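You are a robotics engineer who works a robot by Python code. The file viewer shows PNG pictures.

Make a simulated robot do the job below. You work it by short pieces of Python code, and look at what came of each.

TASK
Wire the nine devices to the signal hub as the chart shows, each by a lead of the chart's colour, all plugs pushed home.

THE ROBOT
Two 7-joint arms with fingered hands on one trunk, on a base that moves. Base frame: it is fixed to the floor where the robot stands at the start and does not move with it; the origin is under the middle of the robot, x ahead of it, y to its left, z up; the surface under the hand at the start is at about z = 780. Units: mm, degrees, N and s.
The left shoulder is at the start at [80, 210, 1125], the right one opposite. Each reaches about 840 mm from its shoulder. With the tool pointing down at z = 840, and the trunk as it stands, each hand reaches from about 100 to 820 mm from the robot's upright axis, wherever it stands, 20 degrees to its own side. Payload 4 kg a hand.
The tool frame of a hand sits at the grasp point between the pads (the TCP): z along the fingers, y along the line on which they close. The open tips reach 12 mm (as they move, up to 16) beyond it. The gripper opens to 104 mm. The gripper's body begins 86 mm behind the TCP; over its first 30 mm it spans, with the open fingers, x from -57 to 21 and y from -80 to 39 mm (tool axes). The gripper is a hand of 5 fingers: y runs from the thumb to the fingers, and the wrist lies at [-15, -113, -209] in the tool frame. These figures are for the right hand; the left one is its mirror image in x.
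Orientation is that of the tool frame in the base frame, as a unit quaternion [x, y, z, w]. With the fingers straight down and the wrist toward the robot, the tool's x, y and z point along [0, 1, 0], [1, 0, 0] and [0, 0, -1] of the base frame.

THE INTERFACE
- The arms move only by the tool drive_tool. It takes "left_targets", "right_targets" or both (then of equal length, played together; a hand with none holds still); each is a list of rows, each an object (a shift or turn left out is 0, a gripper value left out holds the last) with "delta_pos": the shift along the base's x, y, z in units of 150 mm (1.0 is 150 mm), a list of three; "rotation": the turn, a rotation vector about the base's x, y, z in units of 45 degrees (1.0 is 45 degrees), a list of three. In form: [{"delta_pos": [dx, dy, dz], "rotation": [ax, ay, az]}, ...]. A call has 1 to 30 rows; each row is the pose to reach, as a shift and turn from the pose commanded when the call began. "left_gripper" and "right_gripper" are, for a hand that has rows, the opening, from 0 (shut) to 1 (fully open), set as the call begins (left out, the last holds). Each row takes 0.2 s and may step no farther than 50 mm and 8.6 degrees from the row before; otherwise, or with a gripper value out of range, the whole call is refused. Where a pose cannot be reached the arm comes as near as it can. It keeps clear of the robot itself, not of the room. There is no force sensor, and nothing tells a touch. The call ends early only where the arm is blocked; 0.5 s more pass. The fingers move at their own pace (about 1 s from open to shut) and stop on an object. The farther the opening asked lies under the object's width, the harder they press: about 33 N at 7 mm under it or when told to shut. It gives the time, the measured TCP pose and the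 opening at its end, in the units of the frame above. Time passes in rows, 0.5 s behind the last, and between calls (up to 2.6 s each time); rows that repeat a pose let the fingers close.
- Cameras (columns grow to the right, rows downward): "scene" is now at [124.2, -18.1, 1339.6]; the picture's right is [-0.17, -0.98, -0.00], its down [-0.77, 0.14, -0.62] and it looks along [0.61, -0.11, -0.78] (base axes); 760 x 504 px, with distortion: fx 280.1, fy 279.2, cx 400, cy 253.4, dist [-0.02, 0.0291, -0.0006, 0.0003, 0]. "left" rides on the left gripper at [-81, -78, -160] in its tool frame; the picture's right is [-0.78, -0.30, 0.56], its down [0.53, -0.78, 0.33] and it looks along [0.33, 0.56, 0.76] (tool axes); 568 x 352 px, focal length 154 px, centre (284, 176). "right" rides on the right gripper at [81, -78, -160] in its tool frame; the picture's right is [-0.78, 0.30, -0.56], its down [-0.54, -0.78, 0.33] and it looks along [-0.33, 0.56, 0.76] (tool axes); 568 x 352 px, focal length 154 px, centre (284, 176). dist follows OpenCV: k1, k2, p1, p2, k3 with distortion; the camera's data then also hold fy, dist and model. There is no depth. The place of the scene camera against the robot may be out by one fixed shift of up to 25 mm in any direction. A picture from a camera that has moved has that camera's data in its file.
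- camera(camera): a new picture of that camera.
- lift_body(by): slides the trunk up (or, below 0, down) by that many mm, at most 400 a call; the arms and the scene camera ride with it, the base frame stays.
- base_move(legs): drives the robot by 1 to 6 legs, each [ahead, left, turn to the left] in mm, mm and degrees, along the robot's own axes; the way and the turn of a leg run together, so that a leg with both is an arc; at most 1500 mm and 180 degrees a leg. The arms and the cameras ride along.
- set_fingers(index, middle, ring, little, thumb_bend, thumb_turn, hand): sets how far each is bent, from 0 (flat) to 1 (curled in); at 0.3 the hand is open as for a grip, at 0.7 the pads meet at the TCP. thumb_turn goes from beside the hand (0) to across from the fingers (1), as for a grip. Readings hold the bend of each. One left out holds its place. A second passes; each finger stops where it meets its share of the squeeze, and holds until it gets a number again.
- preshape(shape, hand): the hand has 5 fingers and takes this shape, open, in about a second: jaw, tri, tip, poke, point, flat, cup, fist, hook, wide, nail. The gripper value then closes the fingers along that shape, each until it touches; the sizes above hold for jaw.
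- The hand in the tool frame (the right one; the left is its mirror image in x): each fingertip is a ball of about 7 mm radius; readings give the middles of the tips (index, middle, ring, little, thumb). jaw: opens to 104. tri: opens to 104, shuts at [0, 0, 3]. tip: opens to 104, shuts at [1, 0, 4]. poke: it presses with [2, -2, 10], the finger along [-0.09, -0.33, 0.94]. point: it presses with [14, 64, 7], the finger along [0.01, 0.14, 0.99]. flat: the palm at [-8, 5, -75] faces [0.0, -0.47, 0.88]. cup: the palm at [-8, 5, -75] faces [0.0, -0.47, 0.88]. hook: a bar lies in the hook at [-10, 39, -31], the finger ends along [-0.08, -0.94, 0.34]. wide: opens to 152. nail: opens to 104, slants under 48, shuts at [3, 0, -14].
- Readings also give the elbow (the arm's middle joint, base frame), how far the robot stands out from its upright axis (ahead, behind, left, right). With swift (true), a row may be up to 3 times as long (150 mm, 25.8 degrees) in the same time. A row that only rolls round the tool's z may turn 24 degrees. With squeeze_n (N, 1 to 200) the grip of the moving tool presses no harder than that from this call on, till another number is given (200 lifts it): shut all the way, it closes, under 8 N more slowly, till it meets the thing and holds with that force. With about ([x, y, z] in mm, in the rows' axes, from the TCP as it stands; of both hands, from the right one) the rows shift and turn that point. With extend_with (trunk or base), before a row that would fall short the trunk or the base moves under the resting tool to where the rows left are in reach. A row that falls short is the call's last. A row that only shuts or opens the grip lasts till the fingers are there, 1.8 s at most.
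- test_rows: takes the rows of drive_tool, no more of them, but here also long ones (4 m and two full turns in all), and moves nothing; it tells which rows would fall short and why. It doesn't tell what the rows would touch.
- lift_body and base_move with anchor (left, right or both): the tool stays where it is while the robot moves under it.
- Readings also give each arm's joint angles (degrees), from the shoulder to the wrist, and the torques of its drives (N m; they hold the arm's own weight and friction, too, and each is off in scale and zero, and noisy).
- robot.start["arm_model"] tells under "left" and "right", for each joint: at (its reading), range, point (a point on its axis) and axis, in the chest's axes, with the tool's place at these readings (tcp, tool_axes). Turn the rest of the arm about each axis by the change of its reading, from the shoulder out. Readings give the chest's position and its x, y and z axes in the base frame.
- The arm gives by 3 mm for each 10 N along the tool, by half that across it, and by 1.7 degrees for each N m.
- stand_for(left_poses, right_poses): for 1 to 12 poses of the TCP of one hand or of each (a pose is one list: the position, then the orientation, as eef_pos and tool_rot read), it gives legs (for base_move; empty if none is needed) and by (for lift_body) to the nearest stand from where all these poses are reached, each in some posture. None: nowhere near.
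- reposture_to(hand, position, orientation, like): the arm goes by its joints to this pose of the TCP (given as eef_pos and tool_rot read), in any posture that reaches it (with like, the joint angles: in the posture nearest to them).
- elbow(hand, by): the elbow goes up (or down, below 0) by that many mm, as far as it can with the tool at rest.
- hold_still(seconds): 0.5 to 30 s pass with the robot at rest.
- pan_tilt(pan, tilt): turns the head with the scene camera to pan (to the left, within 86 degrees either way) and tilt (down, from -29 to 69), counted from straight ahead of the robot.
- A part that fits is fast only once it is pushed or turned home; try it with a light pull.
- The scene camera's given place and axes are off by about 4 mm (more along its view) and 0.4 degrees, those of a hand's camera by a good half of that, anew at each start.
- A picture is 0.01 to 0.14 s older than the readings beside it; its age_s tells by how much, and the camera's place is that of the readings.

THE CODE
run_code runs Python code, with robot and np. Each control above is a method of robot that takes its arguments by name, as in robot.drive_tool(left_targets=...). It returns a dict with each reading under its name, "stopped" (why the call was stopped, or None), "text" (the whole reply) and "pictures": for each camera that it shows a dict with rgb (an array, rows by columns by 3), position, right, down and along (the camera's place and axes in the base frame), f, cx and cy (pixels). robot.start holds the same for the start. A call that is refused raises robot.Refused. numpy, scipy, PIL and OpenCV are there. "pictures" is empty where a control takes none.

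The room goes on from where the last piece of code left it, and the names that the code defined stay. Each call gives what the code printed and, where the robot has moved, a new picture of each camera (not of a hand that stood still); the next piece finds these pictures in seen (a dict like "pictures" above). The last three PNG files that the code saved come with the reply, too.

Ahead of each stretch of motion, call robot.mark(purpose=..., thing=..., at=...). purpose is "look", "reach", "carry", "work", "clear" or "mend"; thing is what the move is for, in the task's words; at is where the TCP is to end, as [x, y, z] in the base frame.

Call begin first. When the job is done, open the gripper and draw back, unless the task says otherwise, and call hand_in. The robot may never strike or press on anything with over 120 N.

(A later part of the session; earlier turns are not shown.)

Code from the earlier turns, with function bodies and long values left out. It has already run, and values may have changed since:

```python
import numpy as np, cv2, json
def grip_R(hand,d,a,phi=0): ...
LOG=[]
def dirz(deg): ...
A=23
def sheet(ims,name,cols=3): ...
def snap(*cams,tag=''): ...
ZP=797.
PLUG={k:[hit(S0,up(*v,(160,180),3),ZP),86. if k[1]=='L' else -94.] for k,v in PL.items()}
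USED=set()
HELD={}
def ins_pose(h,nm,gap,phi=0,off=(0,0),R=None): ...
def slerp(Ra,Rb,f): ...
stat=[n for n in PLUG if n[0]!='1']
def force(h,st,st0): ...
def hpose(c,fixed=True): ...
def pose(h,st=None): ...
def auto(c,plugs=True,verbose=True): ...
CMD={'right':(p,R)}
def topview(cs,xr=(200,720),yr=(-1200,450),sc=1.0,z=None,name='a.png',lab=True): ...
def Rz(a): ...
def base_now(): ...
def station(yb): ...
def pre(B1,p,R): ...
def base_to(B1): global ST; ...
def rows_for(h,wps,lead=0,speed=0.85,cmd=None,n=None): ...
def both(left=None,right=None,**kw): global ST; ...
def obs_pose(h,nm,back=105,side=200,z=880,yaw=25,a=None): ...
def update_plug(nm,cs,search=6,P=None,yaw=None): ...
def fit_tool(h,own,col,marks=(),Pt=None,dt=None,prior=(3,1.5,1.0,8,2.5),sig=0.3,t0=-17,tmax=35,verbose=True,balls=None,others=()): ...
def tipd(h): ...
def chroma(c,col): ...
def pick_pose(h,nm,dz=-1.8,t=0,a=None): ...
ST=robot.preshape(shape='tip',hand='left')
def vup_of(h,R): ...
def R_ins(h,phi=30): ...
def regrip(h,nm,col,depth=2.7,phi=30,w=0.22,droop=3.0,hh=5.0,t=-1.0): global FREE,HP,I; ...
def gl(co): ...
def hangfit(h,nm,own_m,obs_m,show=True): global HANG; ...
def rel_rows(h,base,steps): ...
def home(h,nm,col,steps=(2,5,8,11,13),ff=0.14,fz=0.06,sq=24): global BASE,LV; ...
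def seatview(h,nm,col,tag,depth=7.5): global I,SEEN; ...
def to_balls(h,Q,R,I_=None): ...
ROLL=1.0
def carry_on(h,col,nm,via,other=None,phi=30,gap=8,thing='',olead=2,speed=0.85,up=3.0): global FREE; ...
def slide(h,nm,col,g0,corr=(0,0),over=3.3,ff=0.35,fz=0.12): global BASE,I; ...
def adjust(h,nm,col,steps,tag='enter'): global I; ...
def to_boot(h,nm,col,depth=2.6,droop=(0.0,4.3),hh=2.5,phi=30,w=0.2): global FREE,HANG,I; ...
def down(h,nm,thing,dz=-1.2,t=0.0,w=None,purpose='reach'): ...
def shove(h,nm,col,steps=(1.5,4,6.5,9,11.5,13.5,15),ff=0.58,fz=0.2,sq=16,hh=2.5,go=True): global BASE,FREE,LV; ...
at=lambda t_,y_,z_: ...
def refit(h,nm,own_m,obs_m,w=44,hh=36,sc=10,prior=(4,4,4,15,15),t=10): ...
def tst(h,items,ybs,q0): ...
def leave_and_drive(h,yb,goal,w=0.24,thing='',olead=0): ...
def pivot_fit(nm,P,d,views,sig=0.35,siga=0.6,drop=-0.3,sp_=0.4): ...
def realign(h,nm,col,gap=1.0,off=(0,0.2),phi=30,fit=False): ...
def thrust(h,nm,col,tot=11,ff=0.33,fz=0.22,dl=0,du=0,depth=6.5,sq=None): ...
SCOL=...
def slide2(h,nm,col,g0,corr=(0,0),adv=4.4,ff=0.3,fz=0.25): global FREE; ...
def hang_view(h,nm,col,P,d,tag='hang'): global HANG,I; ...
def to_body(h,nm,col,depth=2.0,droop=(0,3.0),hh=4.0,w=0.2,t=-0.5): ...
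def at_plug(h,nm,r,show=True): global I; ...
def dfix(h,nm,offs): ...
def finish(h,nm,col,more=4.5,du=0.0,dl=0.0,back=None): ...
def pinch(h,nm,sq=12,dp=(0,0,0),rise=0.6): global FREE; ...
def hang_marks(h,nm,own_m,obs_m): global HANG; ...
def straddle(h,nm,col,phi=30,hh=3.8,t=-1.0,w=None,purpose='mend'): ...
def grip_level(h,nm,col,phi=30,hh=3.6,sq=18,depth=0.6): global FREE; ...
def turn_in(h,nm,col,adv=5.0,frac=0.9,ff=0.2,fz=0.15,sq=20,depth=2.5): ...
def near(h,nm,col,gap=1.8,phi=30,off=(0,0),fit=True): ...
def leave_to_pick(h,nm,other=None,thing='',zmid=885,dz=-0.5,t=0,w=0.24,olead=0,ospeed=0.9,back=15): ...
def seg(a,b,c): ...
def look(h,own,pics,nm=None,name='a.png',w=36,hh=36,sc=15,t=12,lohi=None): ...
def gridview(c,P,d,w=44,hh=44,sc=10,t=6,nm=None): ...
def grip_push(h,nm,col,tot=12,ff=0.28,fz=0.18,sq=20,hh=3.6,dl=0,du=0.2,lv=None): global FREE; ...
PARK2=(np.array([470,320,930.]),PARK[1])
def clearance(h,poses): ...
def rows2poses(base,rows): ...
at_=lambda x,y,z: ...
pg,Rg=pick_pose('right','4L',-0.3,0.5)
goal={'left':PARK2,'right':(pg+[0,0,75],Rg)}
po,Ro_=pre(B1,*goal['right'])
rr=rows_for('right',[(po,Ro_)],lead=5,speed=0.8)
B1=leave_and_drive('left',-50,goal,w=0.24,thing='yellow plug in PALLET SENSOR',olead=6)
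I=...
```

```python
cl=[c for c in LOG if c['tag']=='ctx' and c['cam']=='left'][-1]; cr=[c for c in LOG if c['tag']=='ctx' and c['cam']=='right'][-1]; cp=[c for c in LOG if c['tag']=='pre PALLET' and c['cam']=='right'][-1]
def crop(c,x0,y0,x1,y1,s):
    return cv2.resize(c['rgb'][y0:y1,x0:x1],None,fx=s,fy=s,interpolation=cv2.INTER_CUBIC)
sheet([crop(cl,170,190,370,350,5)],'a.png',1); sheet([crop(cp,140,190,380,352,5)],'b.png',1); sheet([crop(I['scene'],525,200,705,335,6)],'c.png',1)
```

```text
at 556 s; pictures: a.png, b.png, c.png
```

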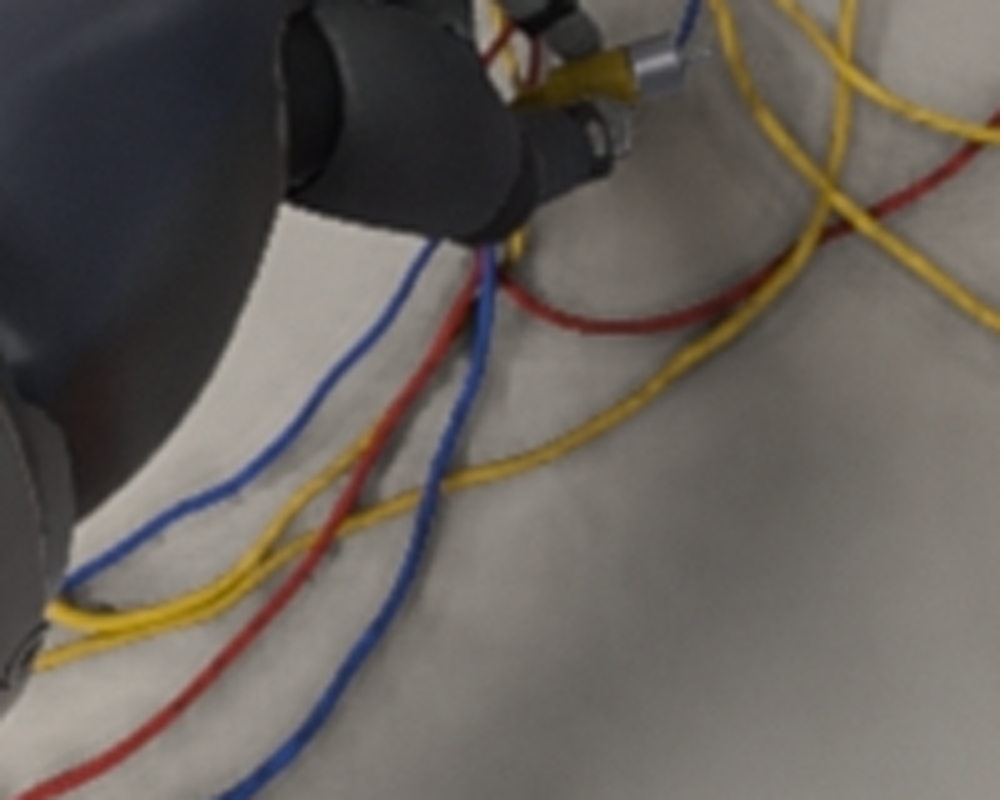

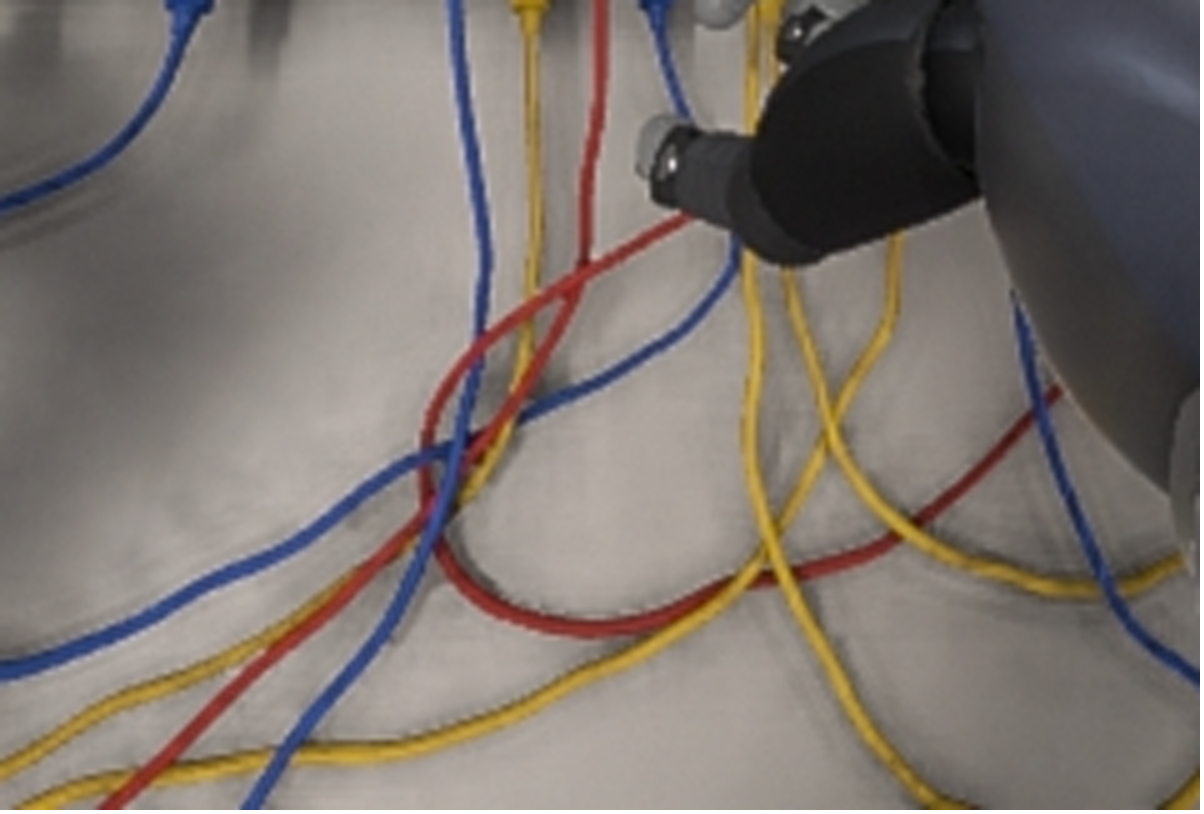

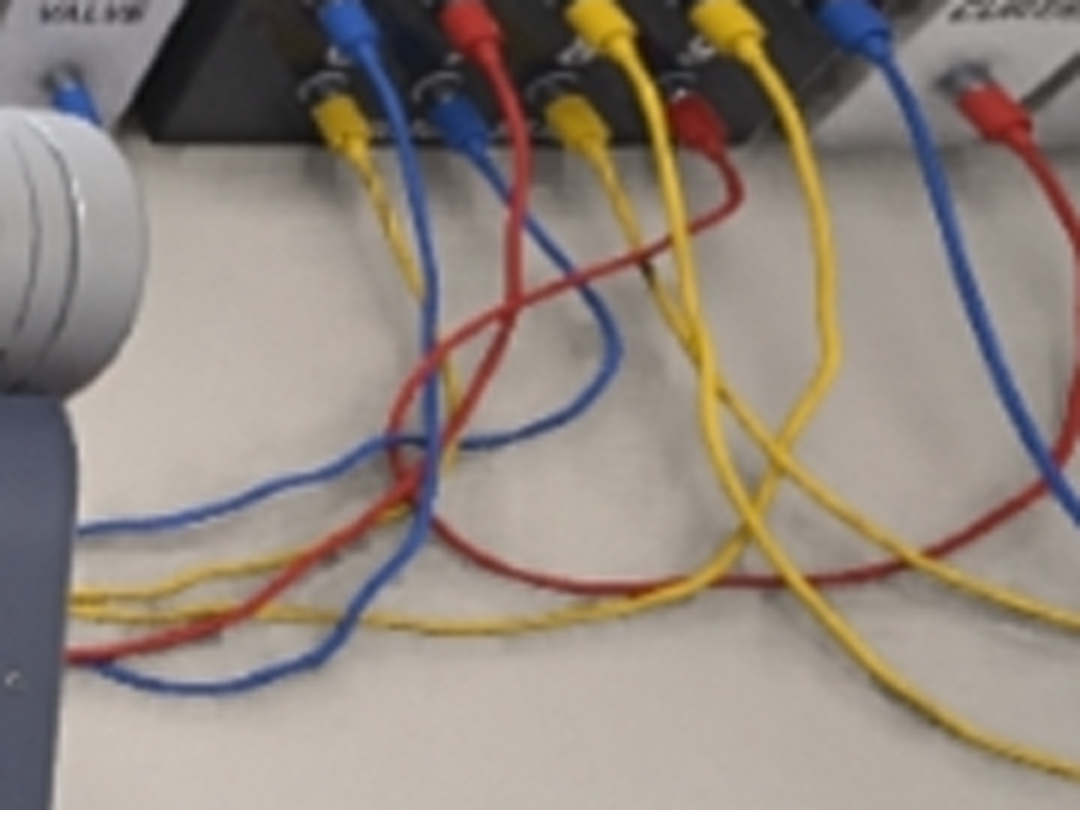

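```python
update_plug('4L',[I['scene'],I['right']]); update_plug('6L',[I['right'],I['scene']])
P,yaw=PLUG['4L']; sheet([gridview(I[c],P,dirz(yaw),w=60,hh=44,sc=8,t=0)[i] for i in(0,1) for c in('right','scene')],'a.png',2); print([I[c]['fix'] for c in I])
```

```text
4L [ 502.82 -139.8   789.29] 69.3 q 0.297 moved [1.   3.73]
6L [441.35 -13.61 789.29] 81.4 q 0.087 moved [-1.76  1.54]
Traceback (most recent call last):
  File "code281", line 10, in gridview
    return _gv(c,P,d,w=w,hh=hh,sc=sc,t=t,nm=nm)
  File "code89", line 4, in gridview
    k=cc(c); ctr=proj(k,P+t*d)[0]; im=stretch(c,ctr,w,hh,sc,None,None); im2=im.copy(); x0=int(round(ctr[0]))-w//2;y0=int(round(ctr[1]))-hh//2
                                      ~~~~~~~^^^^^^^^^^^^^^^^^^^^^^^^^
  File "code31", line 4, in stretch
    im,(x0,y0)=crop(c if isinstance(c,np.ndarray) else c['rgb'],ctr,w,h,sc,cv2.INTER_LANCZOS4); im=im.astype(float)
               ~~~~^^^^^^^^^^^^^^^^^^^^^^^^^^^^^^^^^^^^^^^^^^^^^^^^^^^^^^^^^^^^^^^^^^^^^^^^^^^
  File "code342", line 3, in crop
    return cv2.resize(c['rgb'][y0:y1,x0:x1],None,fx=s,fy=s,interpolation=cv2.INTER_CUBIC)
                      ~^^^^^^^
IndexError: only integers, slices (`:`), ellipsis (`...`), numpy.newaxis (`None`) and integer or boolean arrays are valid indices
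at 556 s; pictures: none, as the robot has not moved
```

```python
import linecache
def crop(img,c,w,h=None,sc=12,interp=cv2.INTER_CUBIC):
    h=h or w; x0=int(round(c[0]))-w//2; y0=int(round(c[1]))-h//2
    pad=cv2.copyMakeBorder(img,100,100,100,100,cv2.BORDER_CONSTANT)
    return cv2.resize(np.ascontiguousarray(pad[y0+100:y0+100+h,x0+100:x0+100+w]),None,fx=sc,fy=sc,interpolation=interp),(x0,y0)
for c in I.values(): auto(c,verbose=False)
update_plug('4L',[I['scene']],P=np.array([502.5,-142,ZP]),yaw=76)
P,yaw=PLUG['4L']; sheet([gridview(I[c],P,dirz(yaw),w=50,hh=36,sc=10,t=0)[i] for i in(0,1) for c in('right','scene')],'a.png',2); print([I[c]['fix'] for c in I])
```

```text
4L [ 501.91 -142.64  789.29] 72.9 q 0.041 moved [-0.91 -2.84]
[array([ 0.17, -0.24,  0.34, -0.01,  0.03, -0.08]), array([ 1.46, -0.87, -0.29,  0.1 , -0.01,  0.11]), array([ 0.55, -0.13,  0.82, -0.06, -0.05,  0.02])]
at 556 s; pictures: a.png
```

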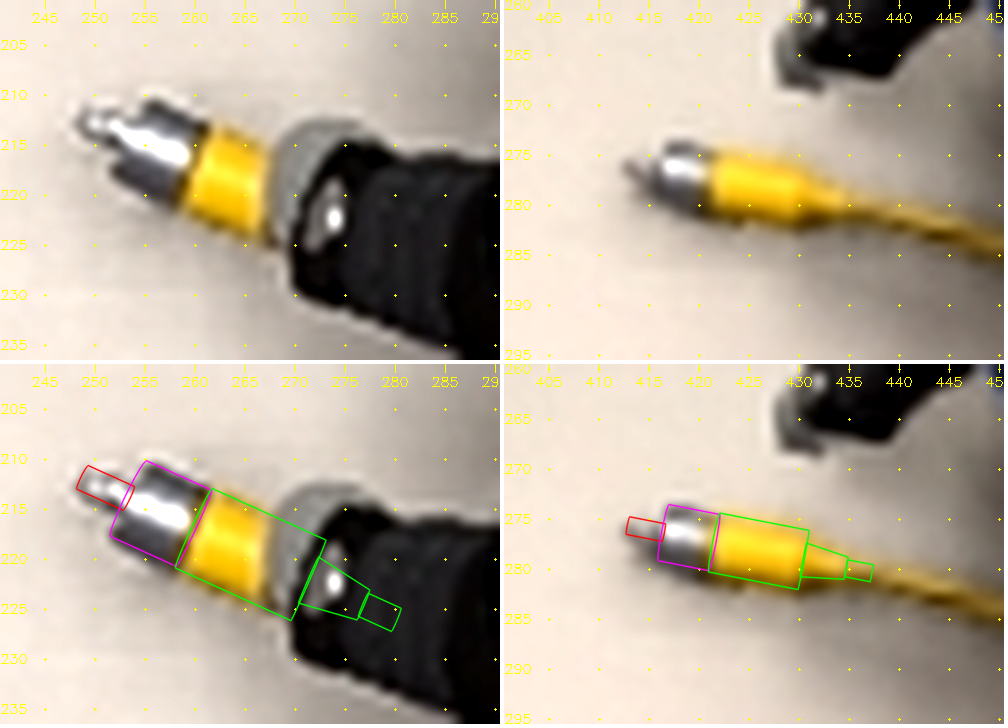

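```python
PLUG['4L'][1]=74.5; h='right'
down(h,'4L','loose plug of the yellow lead from port 4',dz=-0.5,t=0.5); CMD[h]=pose(h)
```

```text
rows 10 t 558.4 None right [501.9, -143.1, 792.3] w 25.3 q [-46.  17.  36. 103.  -4. -75.  26.] el [ 108. -211.  829.]
pinch-plug along,side,up [ 1.38 -0.71 -0.16] tips [0.1, 19.7, 3.5] [0.3, -21.4, 3.7]
seen: [ 0.71 -1.18 -0.27] yaw -1.3 fix [0.7  0.55 0.99]
at 558 s; pictures: scene, right, a.png
```

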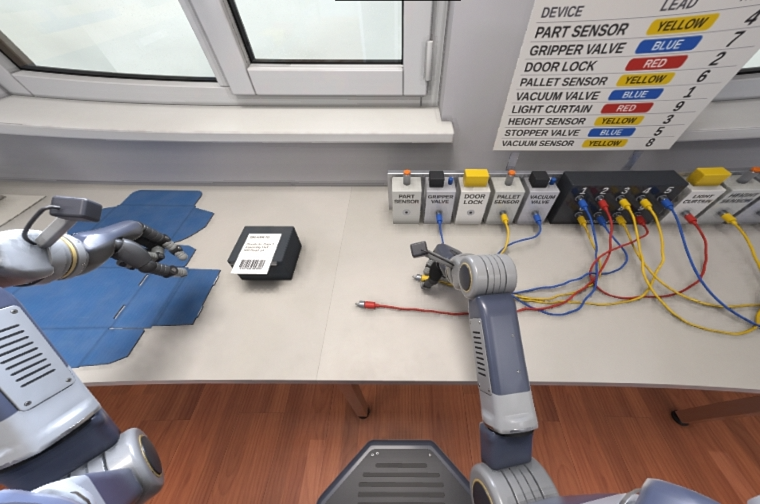

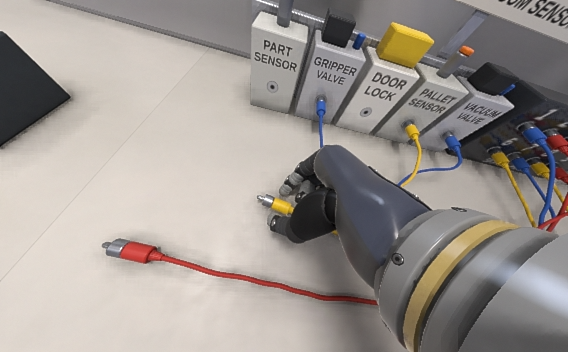

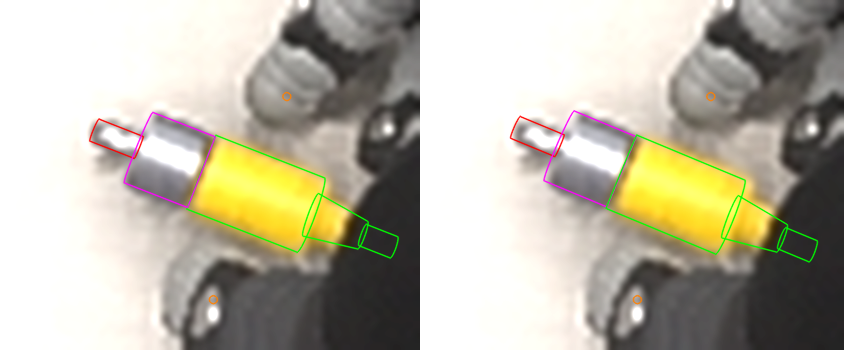

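```python
pinch(h,'4L',dp=(-0.4,1.0,0.0),rise=0.5)
I=snap('right',tag='pinched 4L'); auto(I['right'],verbose=False); HELD[h]=fit_tool(h,I[h],'y',prior=(2.5,1.5,0.4,6,0.8),tmax=35)
p,R=hpose(I[h]); sheet(list(gridview(I[h],p+R@HELD[h][0],R@HELD[h][1],w=56,hh=44,sc=9,t=6)),'a.png',2)
```

```text
right t 559.7 None w 12.5 tips [0.6, 12.0, 3.5] [0.2, -12.2, 2.1] F [ 0.39  0.15 -0.66]
tip distance 24.2 ball heights [-0.2, 1.4]
HELD [ 0.42 -0.1   3.4 ]
dx [ 0.79  0.61 -0.18 -1.57 -0.27] P [1.21 0.51 3.54] d [92.25 -2.75 38.5 ] tip [29.81 -0.34 15.48] score 19.0
at 560 s; pictures: scene, right, a.png
```

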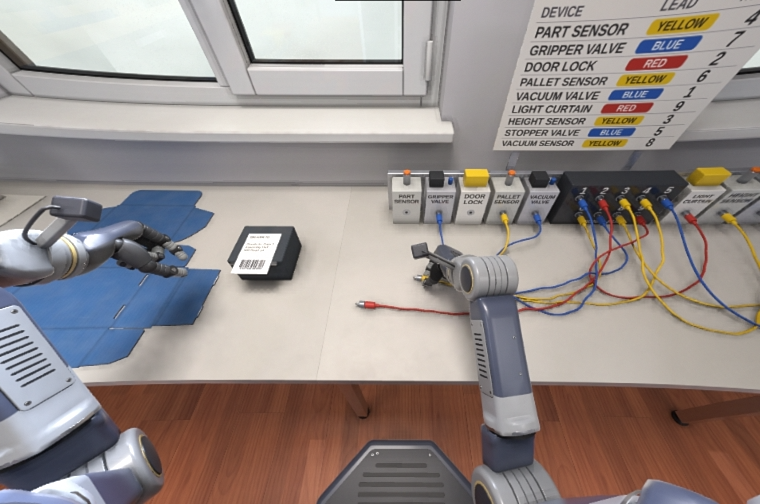

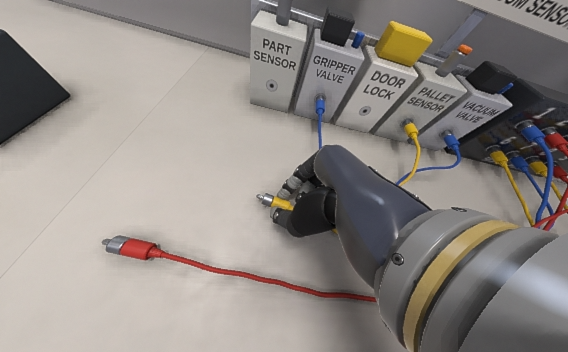

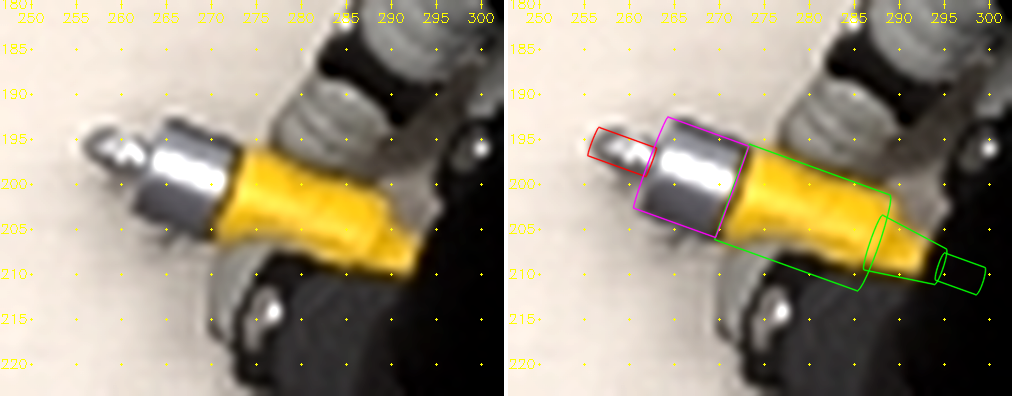

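```python
pc,Rc=CMD[h]; R1=grip_R(h,dirz(76),A,ROLL); p1=np.array([590,-66,822.])
rows=rows_for(h,[(pc+[5,8,14],Rc),((pc+p1)/2+[-6,6,14],slerp(Rc,R1,.5)),(p1,R1)],speed=0.4,cmd=CMD[h])
t=robot.test_rows(right_targets=rows)['text']; print(t[:30],len(rows),clearance(h,[(p1,R1)]))
if t.startswith('every'):
    robot.mark(purpose='carry',thing='yellow lead from port 4 to PART SENSOR',at=p1.tolist()); F0=ST; both(right=rows); CMD[h]=(p1,R1); print(tipd(h),force(h,ST,F0)[0])
    I=snap('scene','right',tag='pull 4L')
    for c in I.values(): auto(c,verbose=False)
    topview([I['scene']],xr=(330,700),yr=(-800,60),sc=1.5)
```

```text
every row is in reach
right fi 15 [53]
rows 15 t 563.0 None right [588.5, -67.2, 823.3] w 11.2 q [-43.  38.  32.  81. -15. -72.  28.] el [ 188. -149.  875.]
24.2 [-0.95  0.5   3.72]
at 563 s; pictures: scene, right, a.png
```

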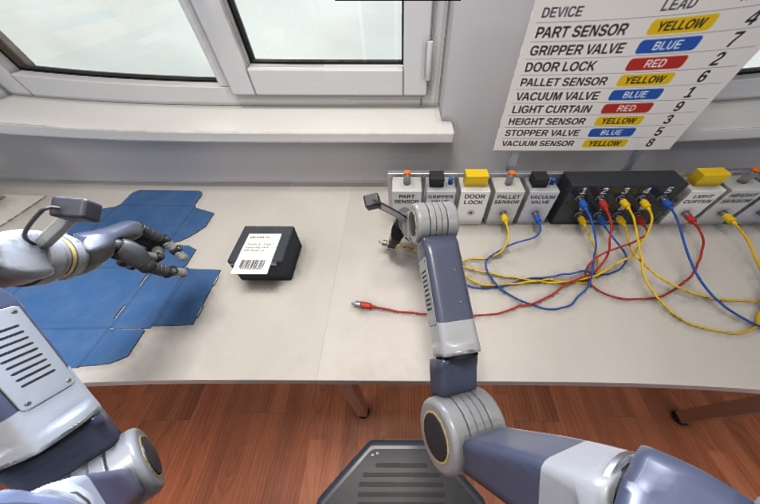

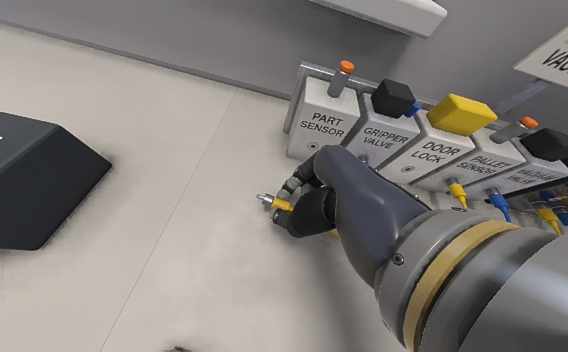

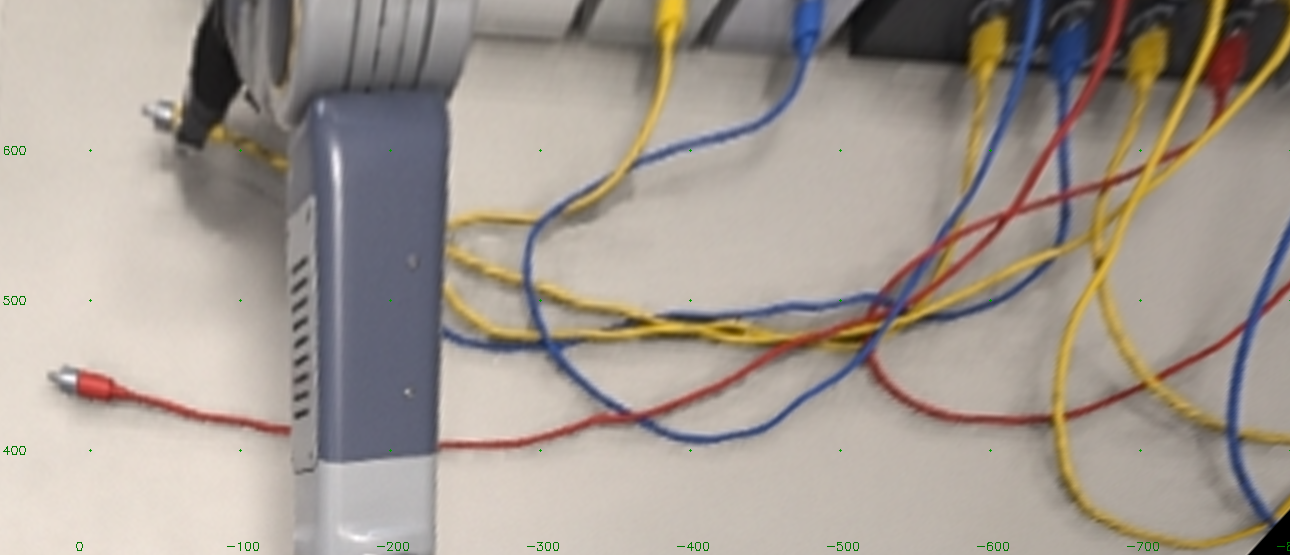

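```python
R2=grip_R(h,dirz(68),A,ROLL); p2=np.array([624,-49,822.])
rows=rows_for(h,[(p2,R2)],speed=0.2,cmd=CMD[h])
t=robot.test_rows(right_targets=rows)['text']; print(t[:30],len(rows),clearance(h,[(p2,R2)]))
if t.startswith('every') and clearance(h,[(p2,R2)])[0]>15:
    F0=ST; both(right=rows); CMD[h]=(p2,R2); print(tipd(h),force(h,ST,F0)[0])
    I=snap('scene','right',tag='pull 4L')
    for c in I.values(): auto(c,verbose=False)
    topview([I['scene']],xr=(330,700),yr=(-800,60),sc=1.5)
    HELD[h]=fit_tool(h,I[h],'y',prior=(2.5,1.5,0.4,6,0.8),tmax=35)
    p,R=hpose(I[h]); sheet(list(gridview(I[h],p+R@HELD[h][0],R@HELD[h][1],w=56,hh=44,sc=9,t=6)),'b.png',2)
```

```text
every row is in reach
right fi 8 [23]
rows 8 t 565.7 None right [622.3, -48.5, 822.4] w 8.3 q [-44.  44.  31.  70. -25. -68.  40.] el [ 208. -134.  896.]
23.5 [-1.07 -0.49  0.53]
dx [-0.12 -0.69 -0.06  2.1  -0.17] P [ 1.1  -0.18  3.44] d [92.4   0.92 38.24] tip [29.75  0.11 15.29] score 22.1
at 566 s; pictures: scene, right, a.png, b.png
```

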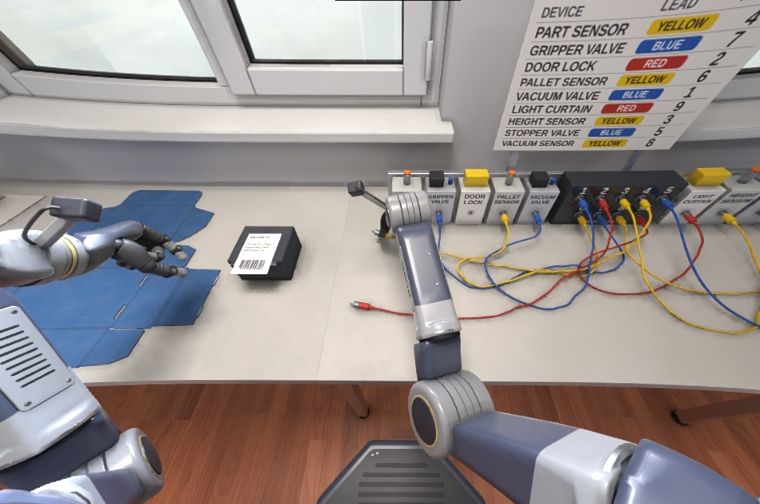

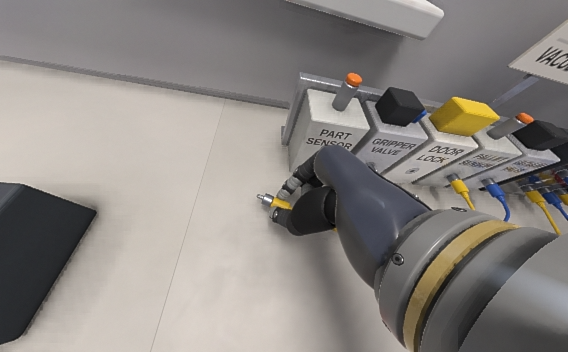

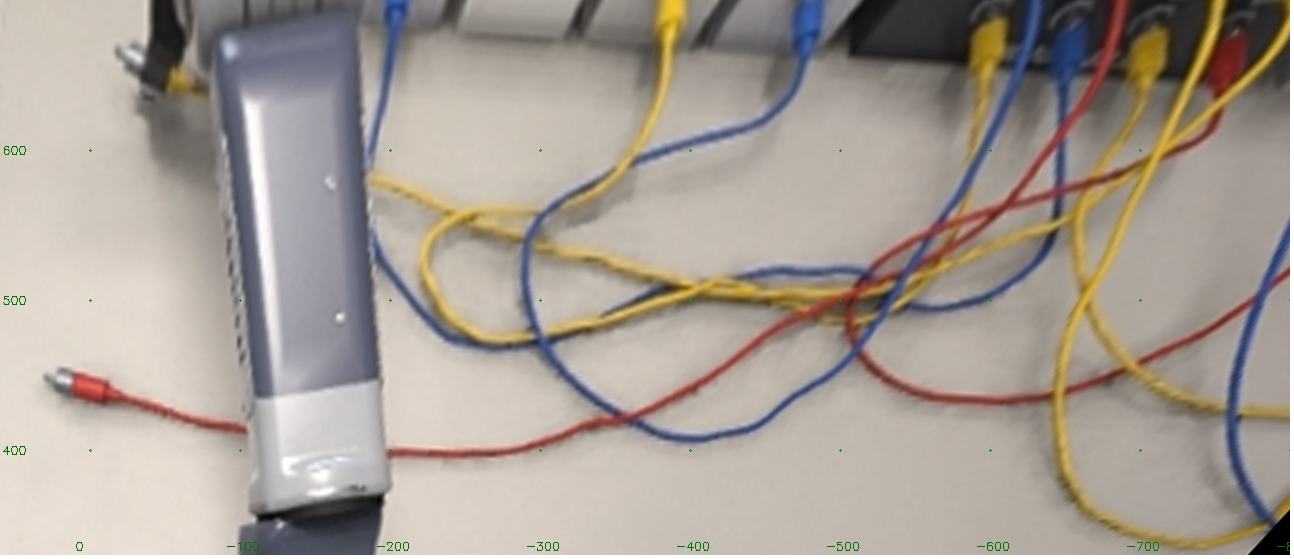

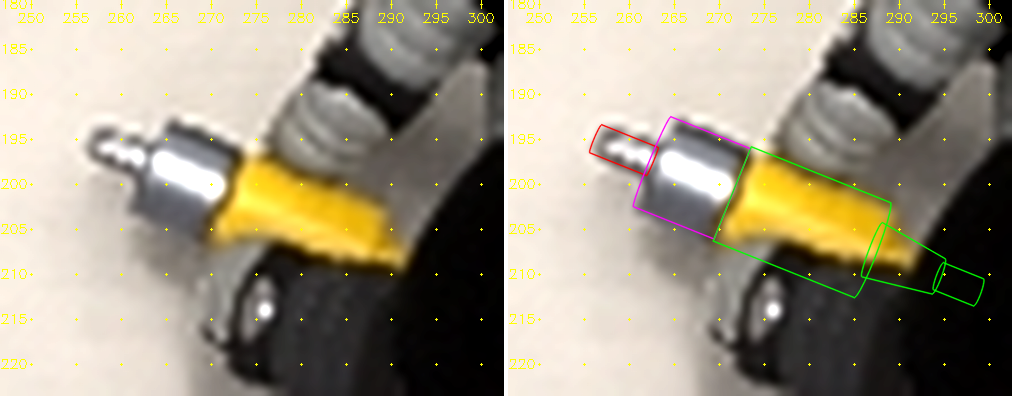

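```python
OB=obs_pose('left','PART',100,225,903,25); print(OB[0])
p1,Rb=ins_pose(h,'PART',9,19,off=(0,0.7)); p0,Ra=CMD[h]
via=[((616,-68,826),.35),((617,-92,830),.75)]
print(p1,clearance(h,[(np.array(v,float),slerp(Ra,Rb,f)) for v,f in via]+[(p1,Rb)]))
carry_on(h,'y','PART',via=via,other=[OB],olead=2,phi=19,gap=9,up=0.7,speed=0.7,thing='yellow lead from port 4 to PART SENSOR')
```

```text
[606.14 120.53 903.  ]
[ 648.31 -108.95  829.55] [35, 50, 32]
rows 18 t 569.9 None left [604.7, 119.6, 902.5] w 25.0 q [ 32.  43. -36.  95.  22. -86.  46.] el [252. 256. 896.] right [646.6, -107.5, 829.3] w 8.8 q [-40.  63.  36.  45. -56. -87. 114.] el [ 264. -103.  973.]
fix [-0.39 -0.38 -0.4 ] [ 0.51 -0.41 -0.28] tips [1.3, 12.0, 4.3] [0.4, -10.8, 3.0] w 8.8
dx [ -0.99  -0.69  -0.02 -10.55   0.23] P [ 0.2  -0.87  3.05] d [ 90.84 -17.4   38.01] tip [28.36 -6.27 14.83] score 23.6
PART tip along,left,up [-13.54   8.5    3.12] yaw 9.7 pitch 3.4
at 570 s; pictures: scene, right, left, a.png
```

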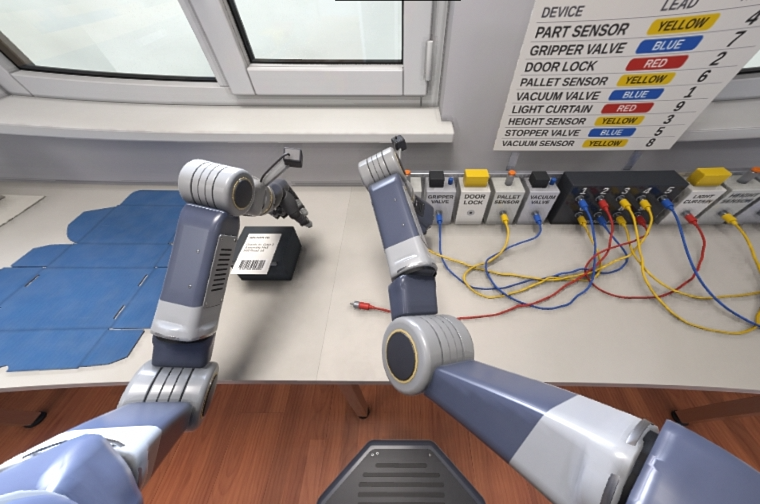

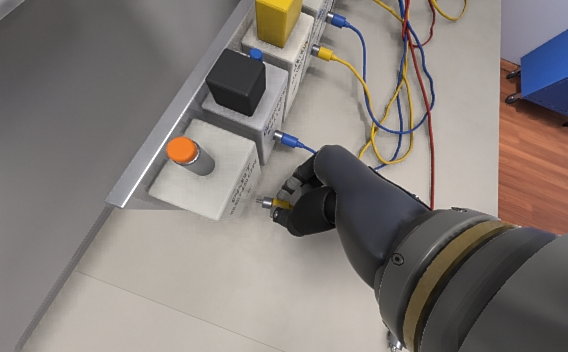

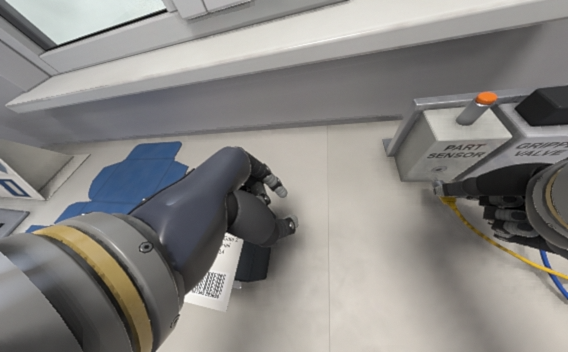

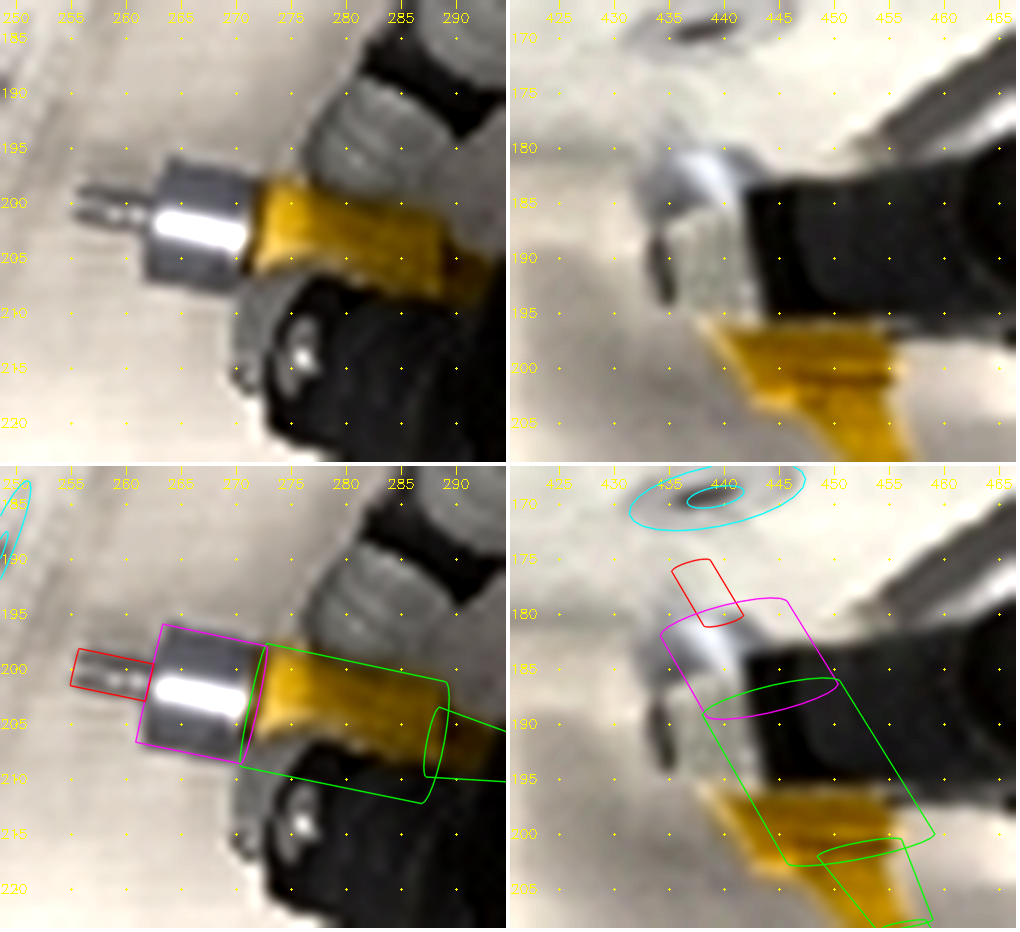

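```python
dfix(h,'PART',[(29,-3.0),(17,-3.2),(-9,-3.0)]); print(HELD[h],tipd(h)); look(h,I[h],[I[h],I['left']],'PART',w=46,hh=46,sc=11,t=10)
S=snap('scene',tag='pre PART'); auto(S['scene'],verbose=False)
topview([S['scene'],I['right'],I['left']],xr=(400,700),yr=(-700,-20),sc=1.6,name='b.png')
sheet([cv2.resize(I['left']['rgb'][130:352,380:568],None,fx=4,fy=4,interpolation=cv2.INTER_CUBIC)],'c.png',1)
```

```text
depth [6.03 0.97] res [ 0.05 -0.18 -0.05] P [-2.26  1.46  8.03] d [ 90.29 -16.73  39.61]
PART tip along,left,up [-13.84   8.1   -3.45] yaw 9.7 pitch 2.4
(array([-2.26,  1.46,  8.03]), array([ 0.9 , -0.17,  0.4 ])) 22.8
at 570 s; pictures: a.png, b.png, c.png
```

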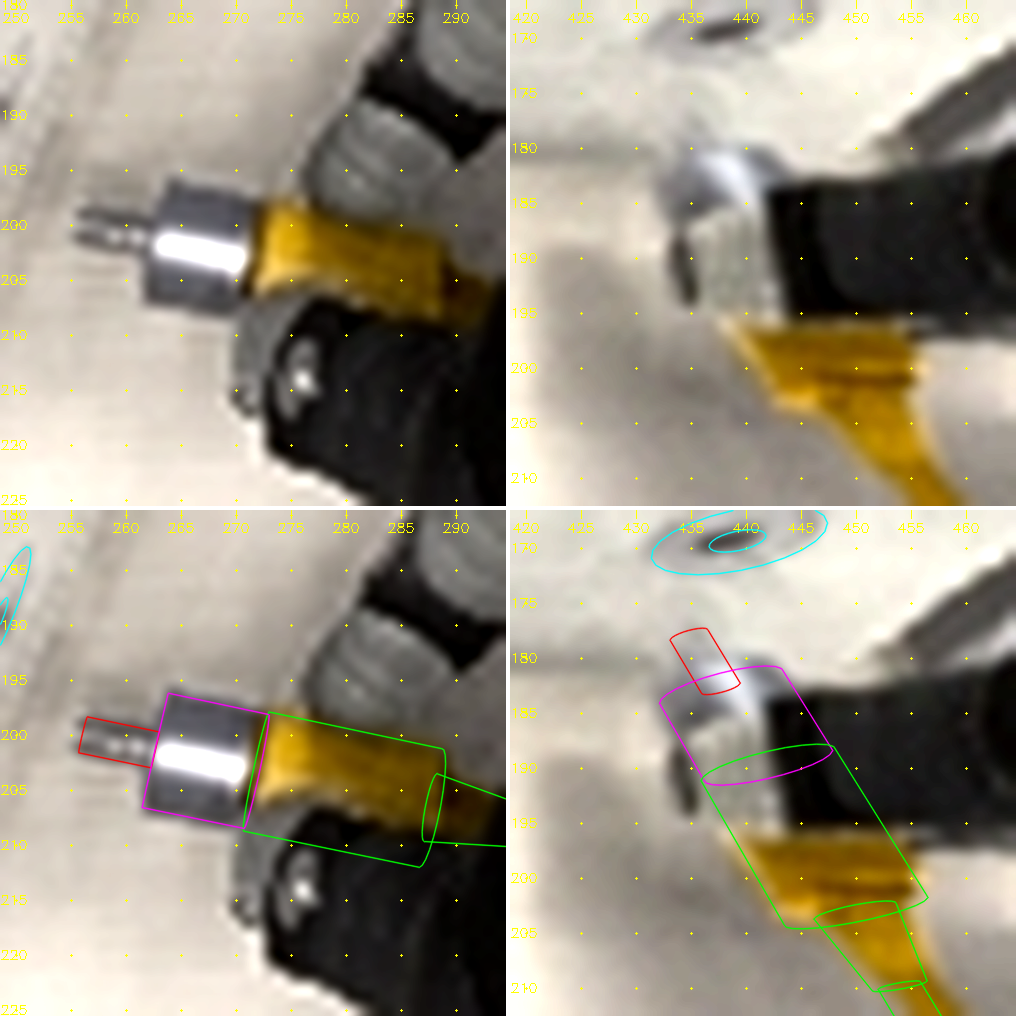

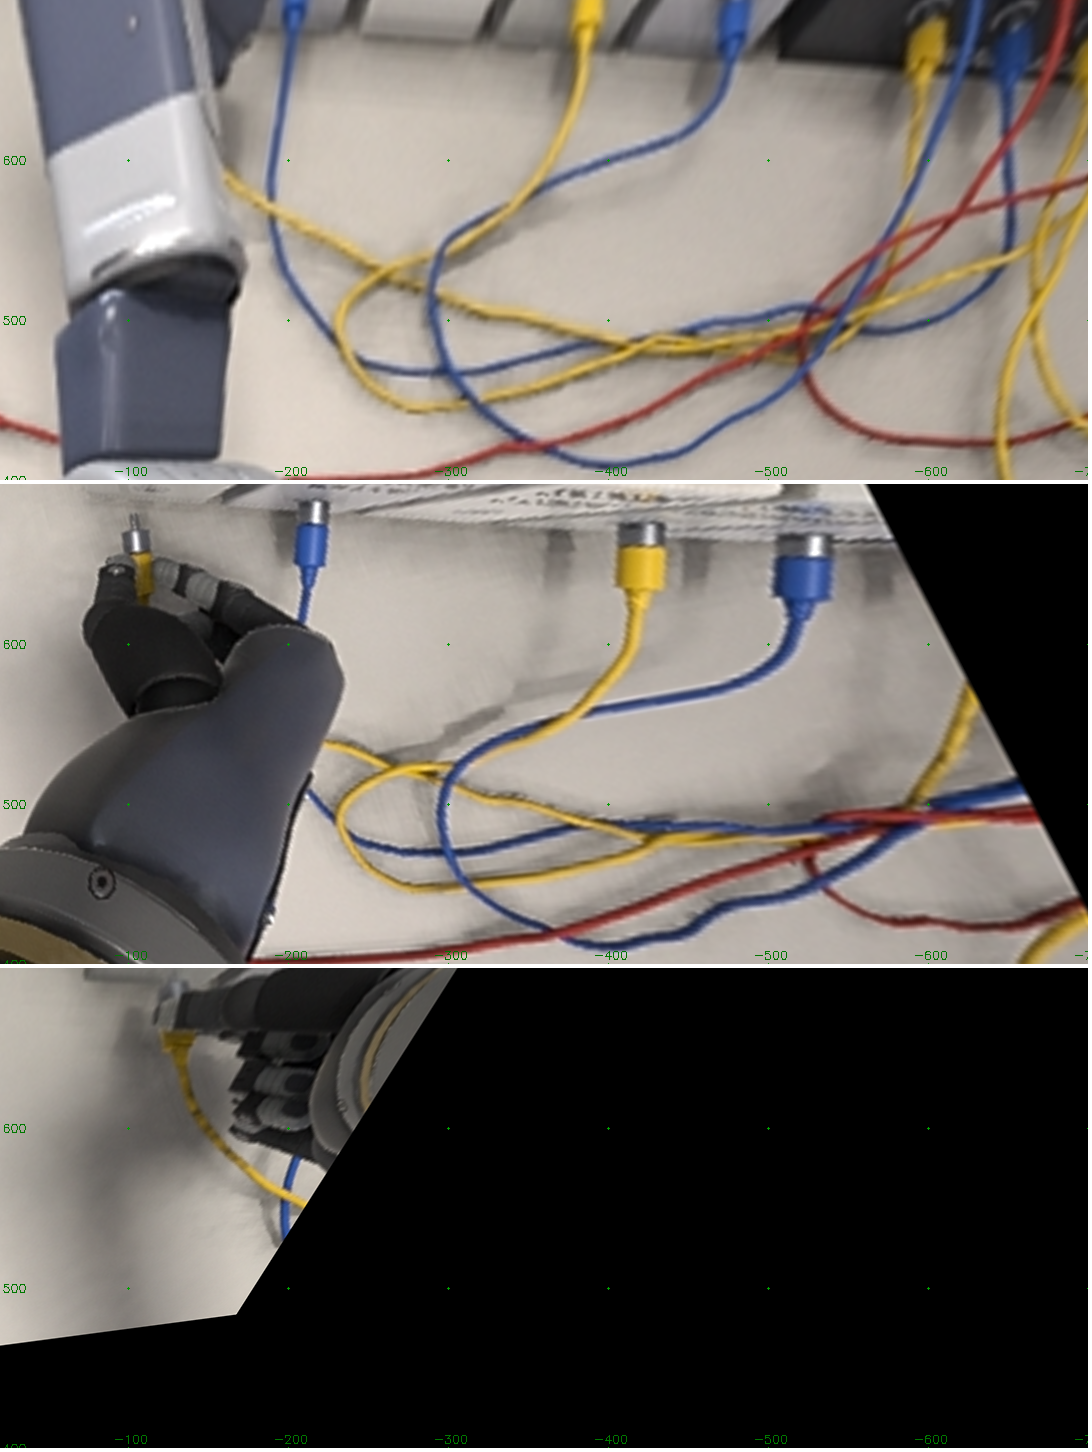

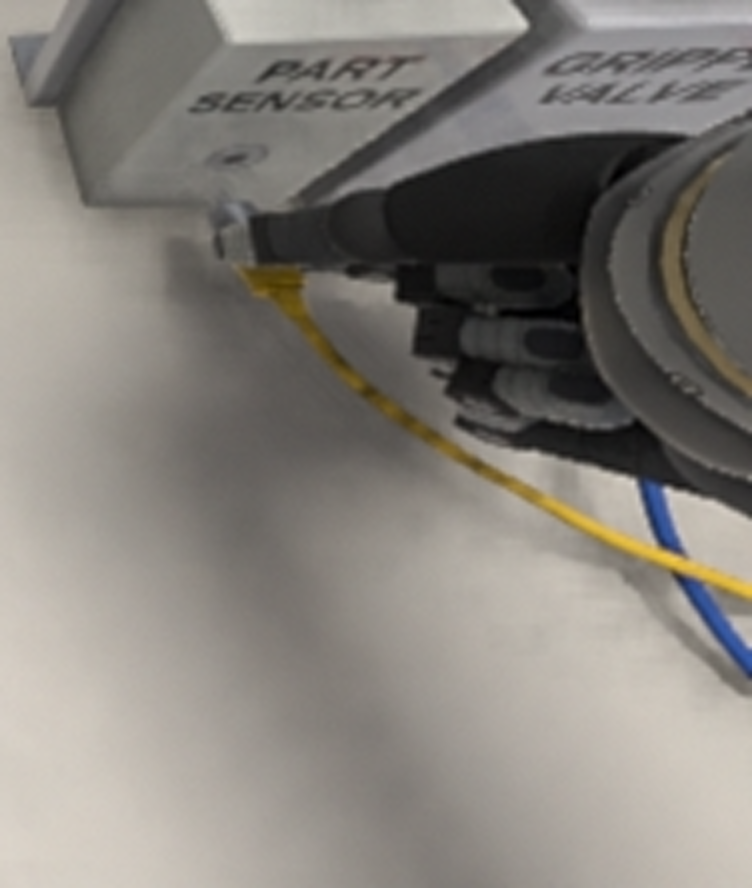

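```python
CMD[h]=pose(h); p1,R1=ins_pose(h,'PART',2.8,19); print(p1,clearance(h,[(p1,R1)]),robot.test_rows(right_targets=rows_for(h,[(p1,R1)]))['text'][:200])
```

```text
[ 655.93 -109.53  834.65] [20] every row is in reach
right fingertips at the last pose, as now bent (base frame): [[657.0, -123.0, 828.0], [627.0, -120.0, 884.0], [610.0, -113.0, 886.0], [597.0, -109.0, 887.0], [662.0, -102.0, 836.
at 570 s; pictures: scene
```

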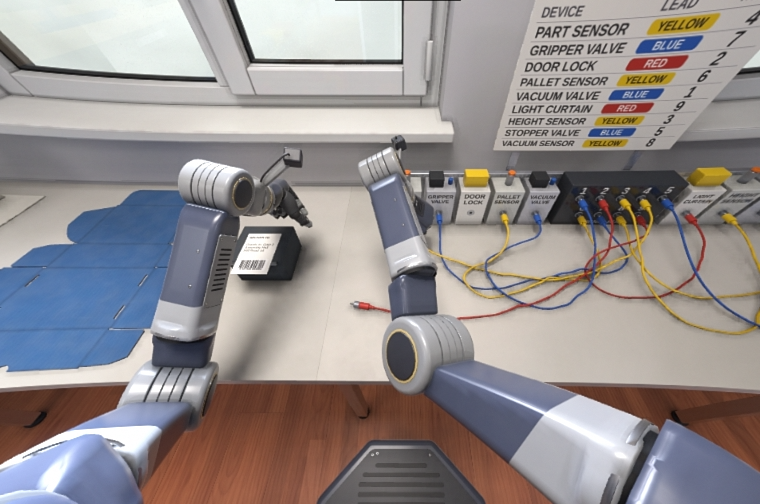

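```python
near(h,'PART','y',gap=2.6,phi=19,off=(-0.5,0.4),fit=False); print(tipd(h))
```

```text
PART tip along,left,up [-13.84   8.1   -3.45] yaw 9.7 pitch 2.4
right t 571.3 None w 0.0 tips [2.5, 3.0, 3.7] [-0.1, -6.0, 2.9] F [-0.79 -0.38  0.94]
hand: PART tip along,left,up [-2.92 -1.15 -0.26] yaw 0.1 pitch -0.4
9.0
at 571 s; pictures: scene, right, a.png
```

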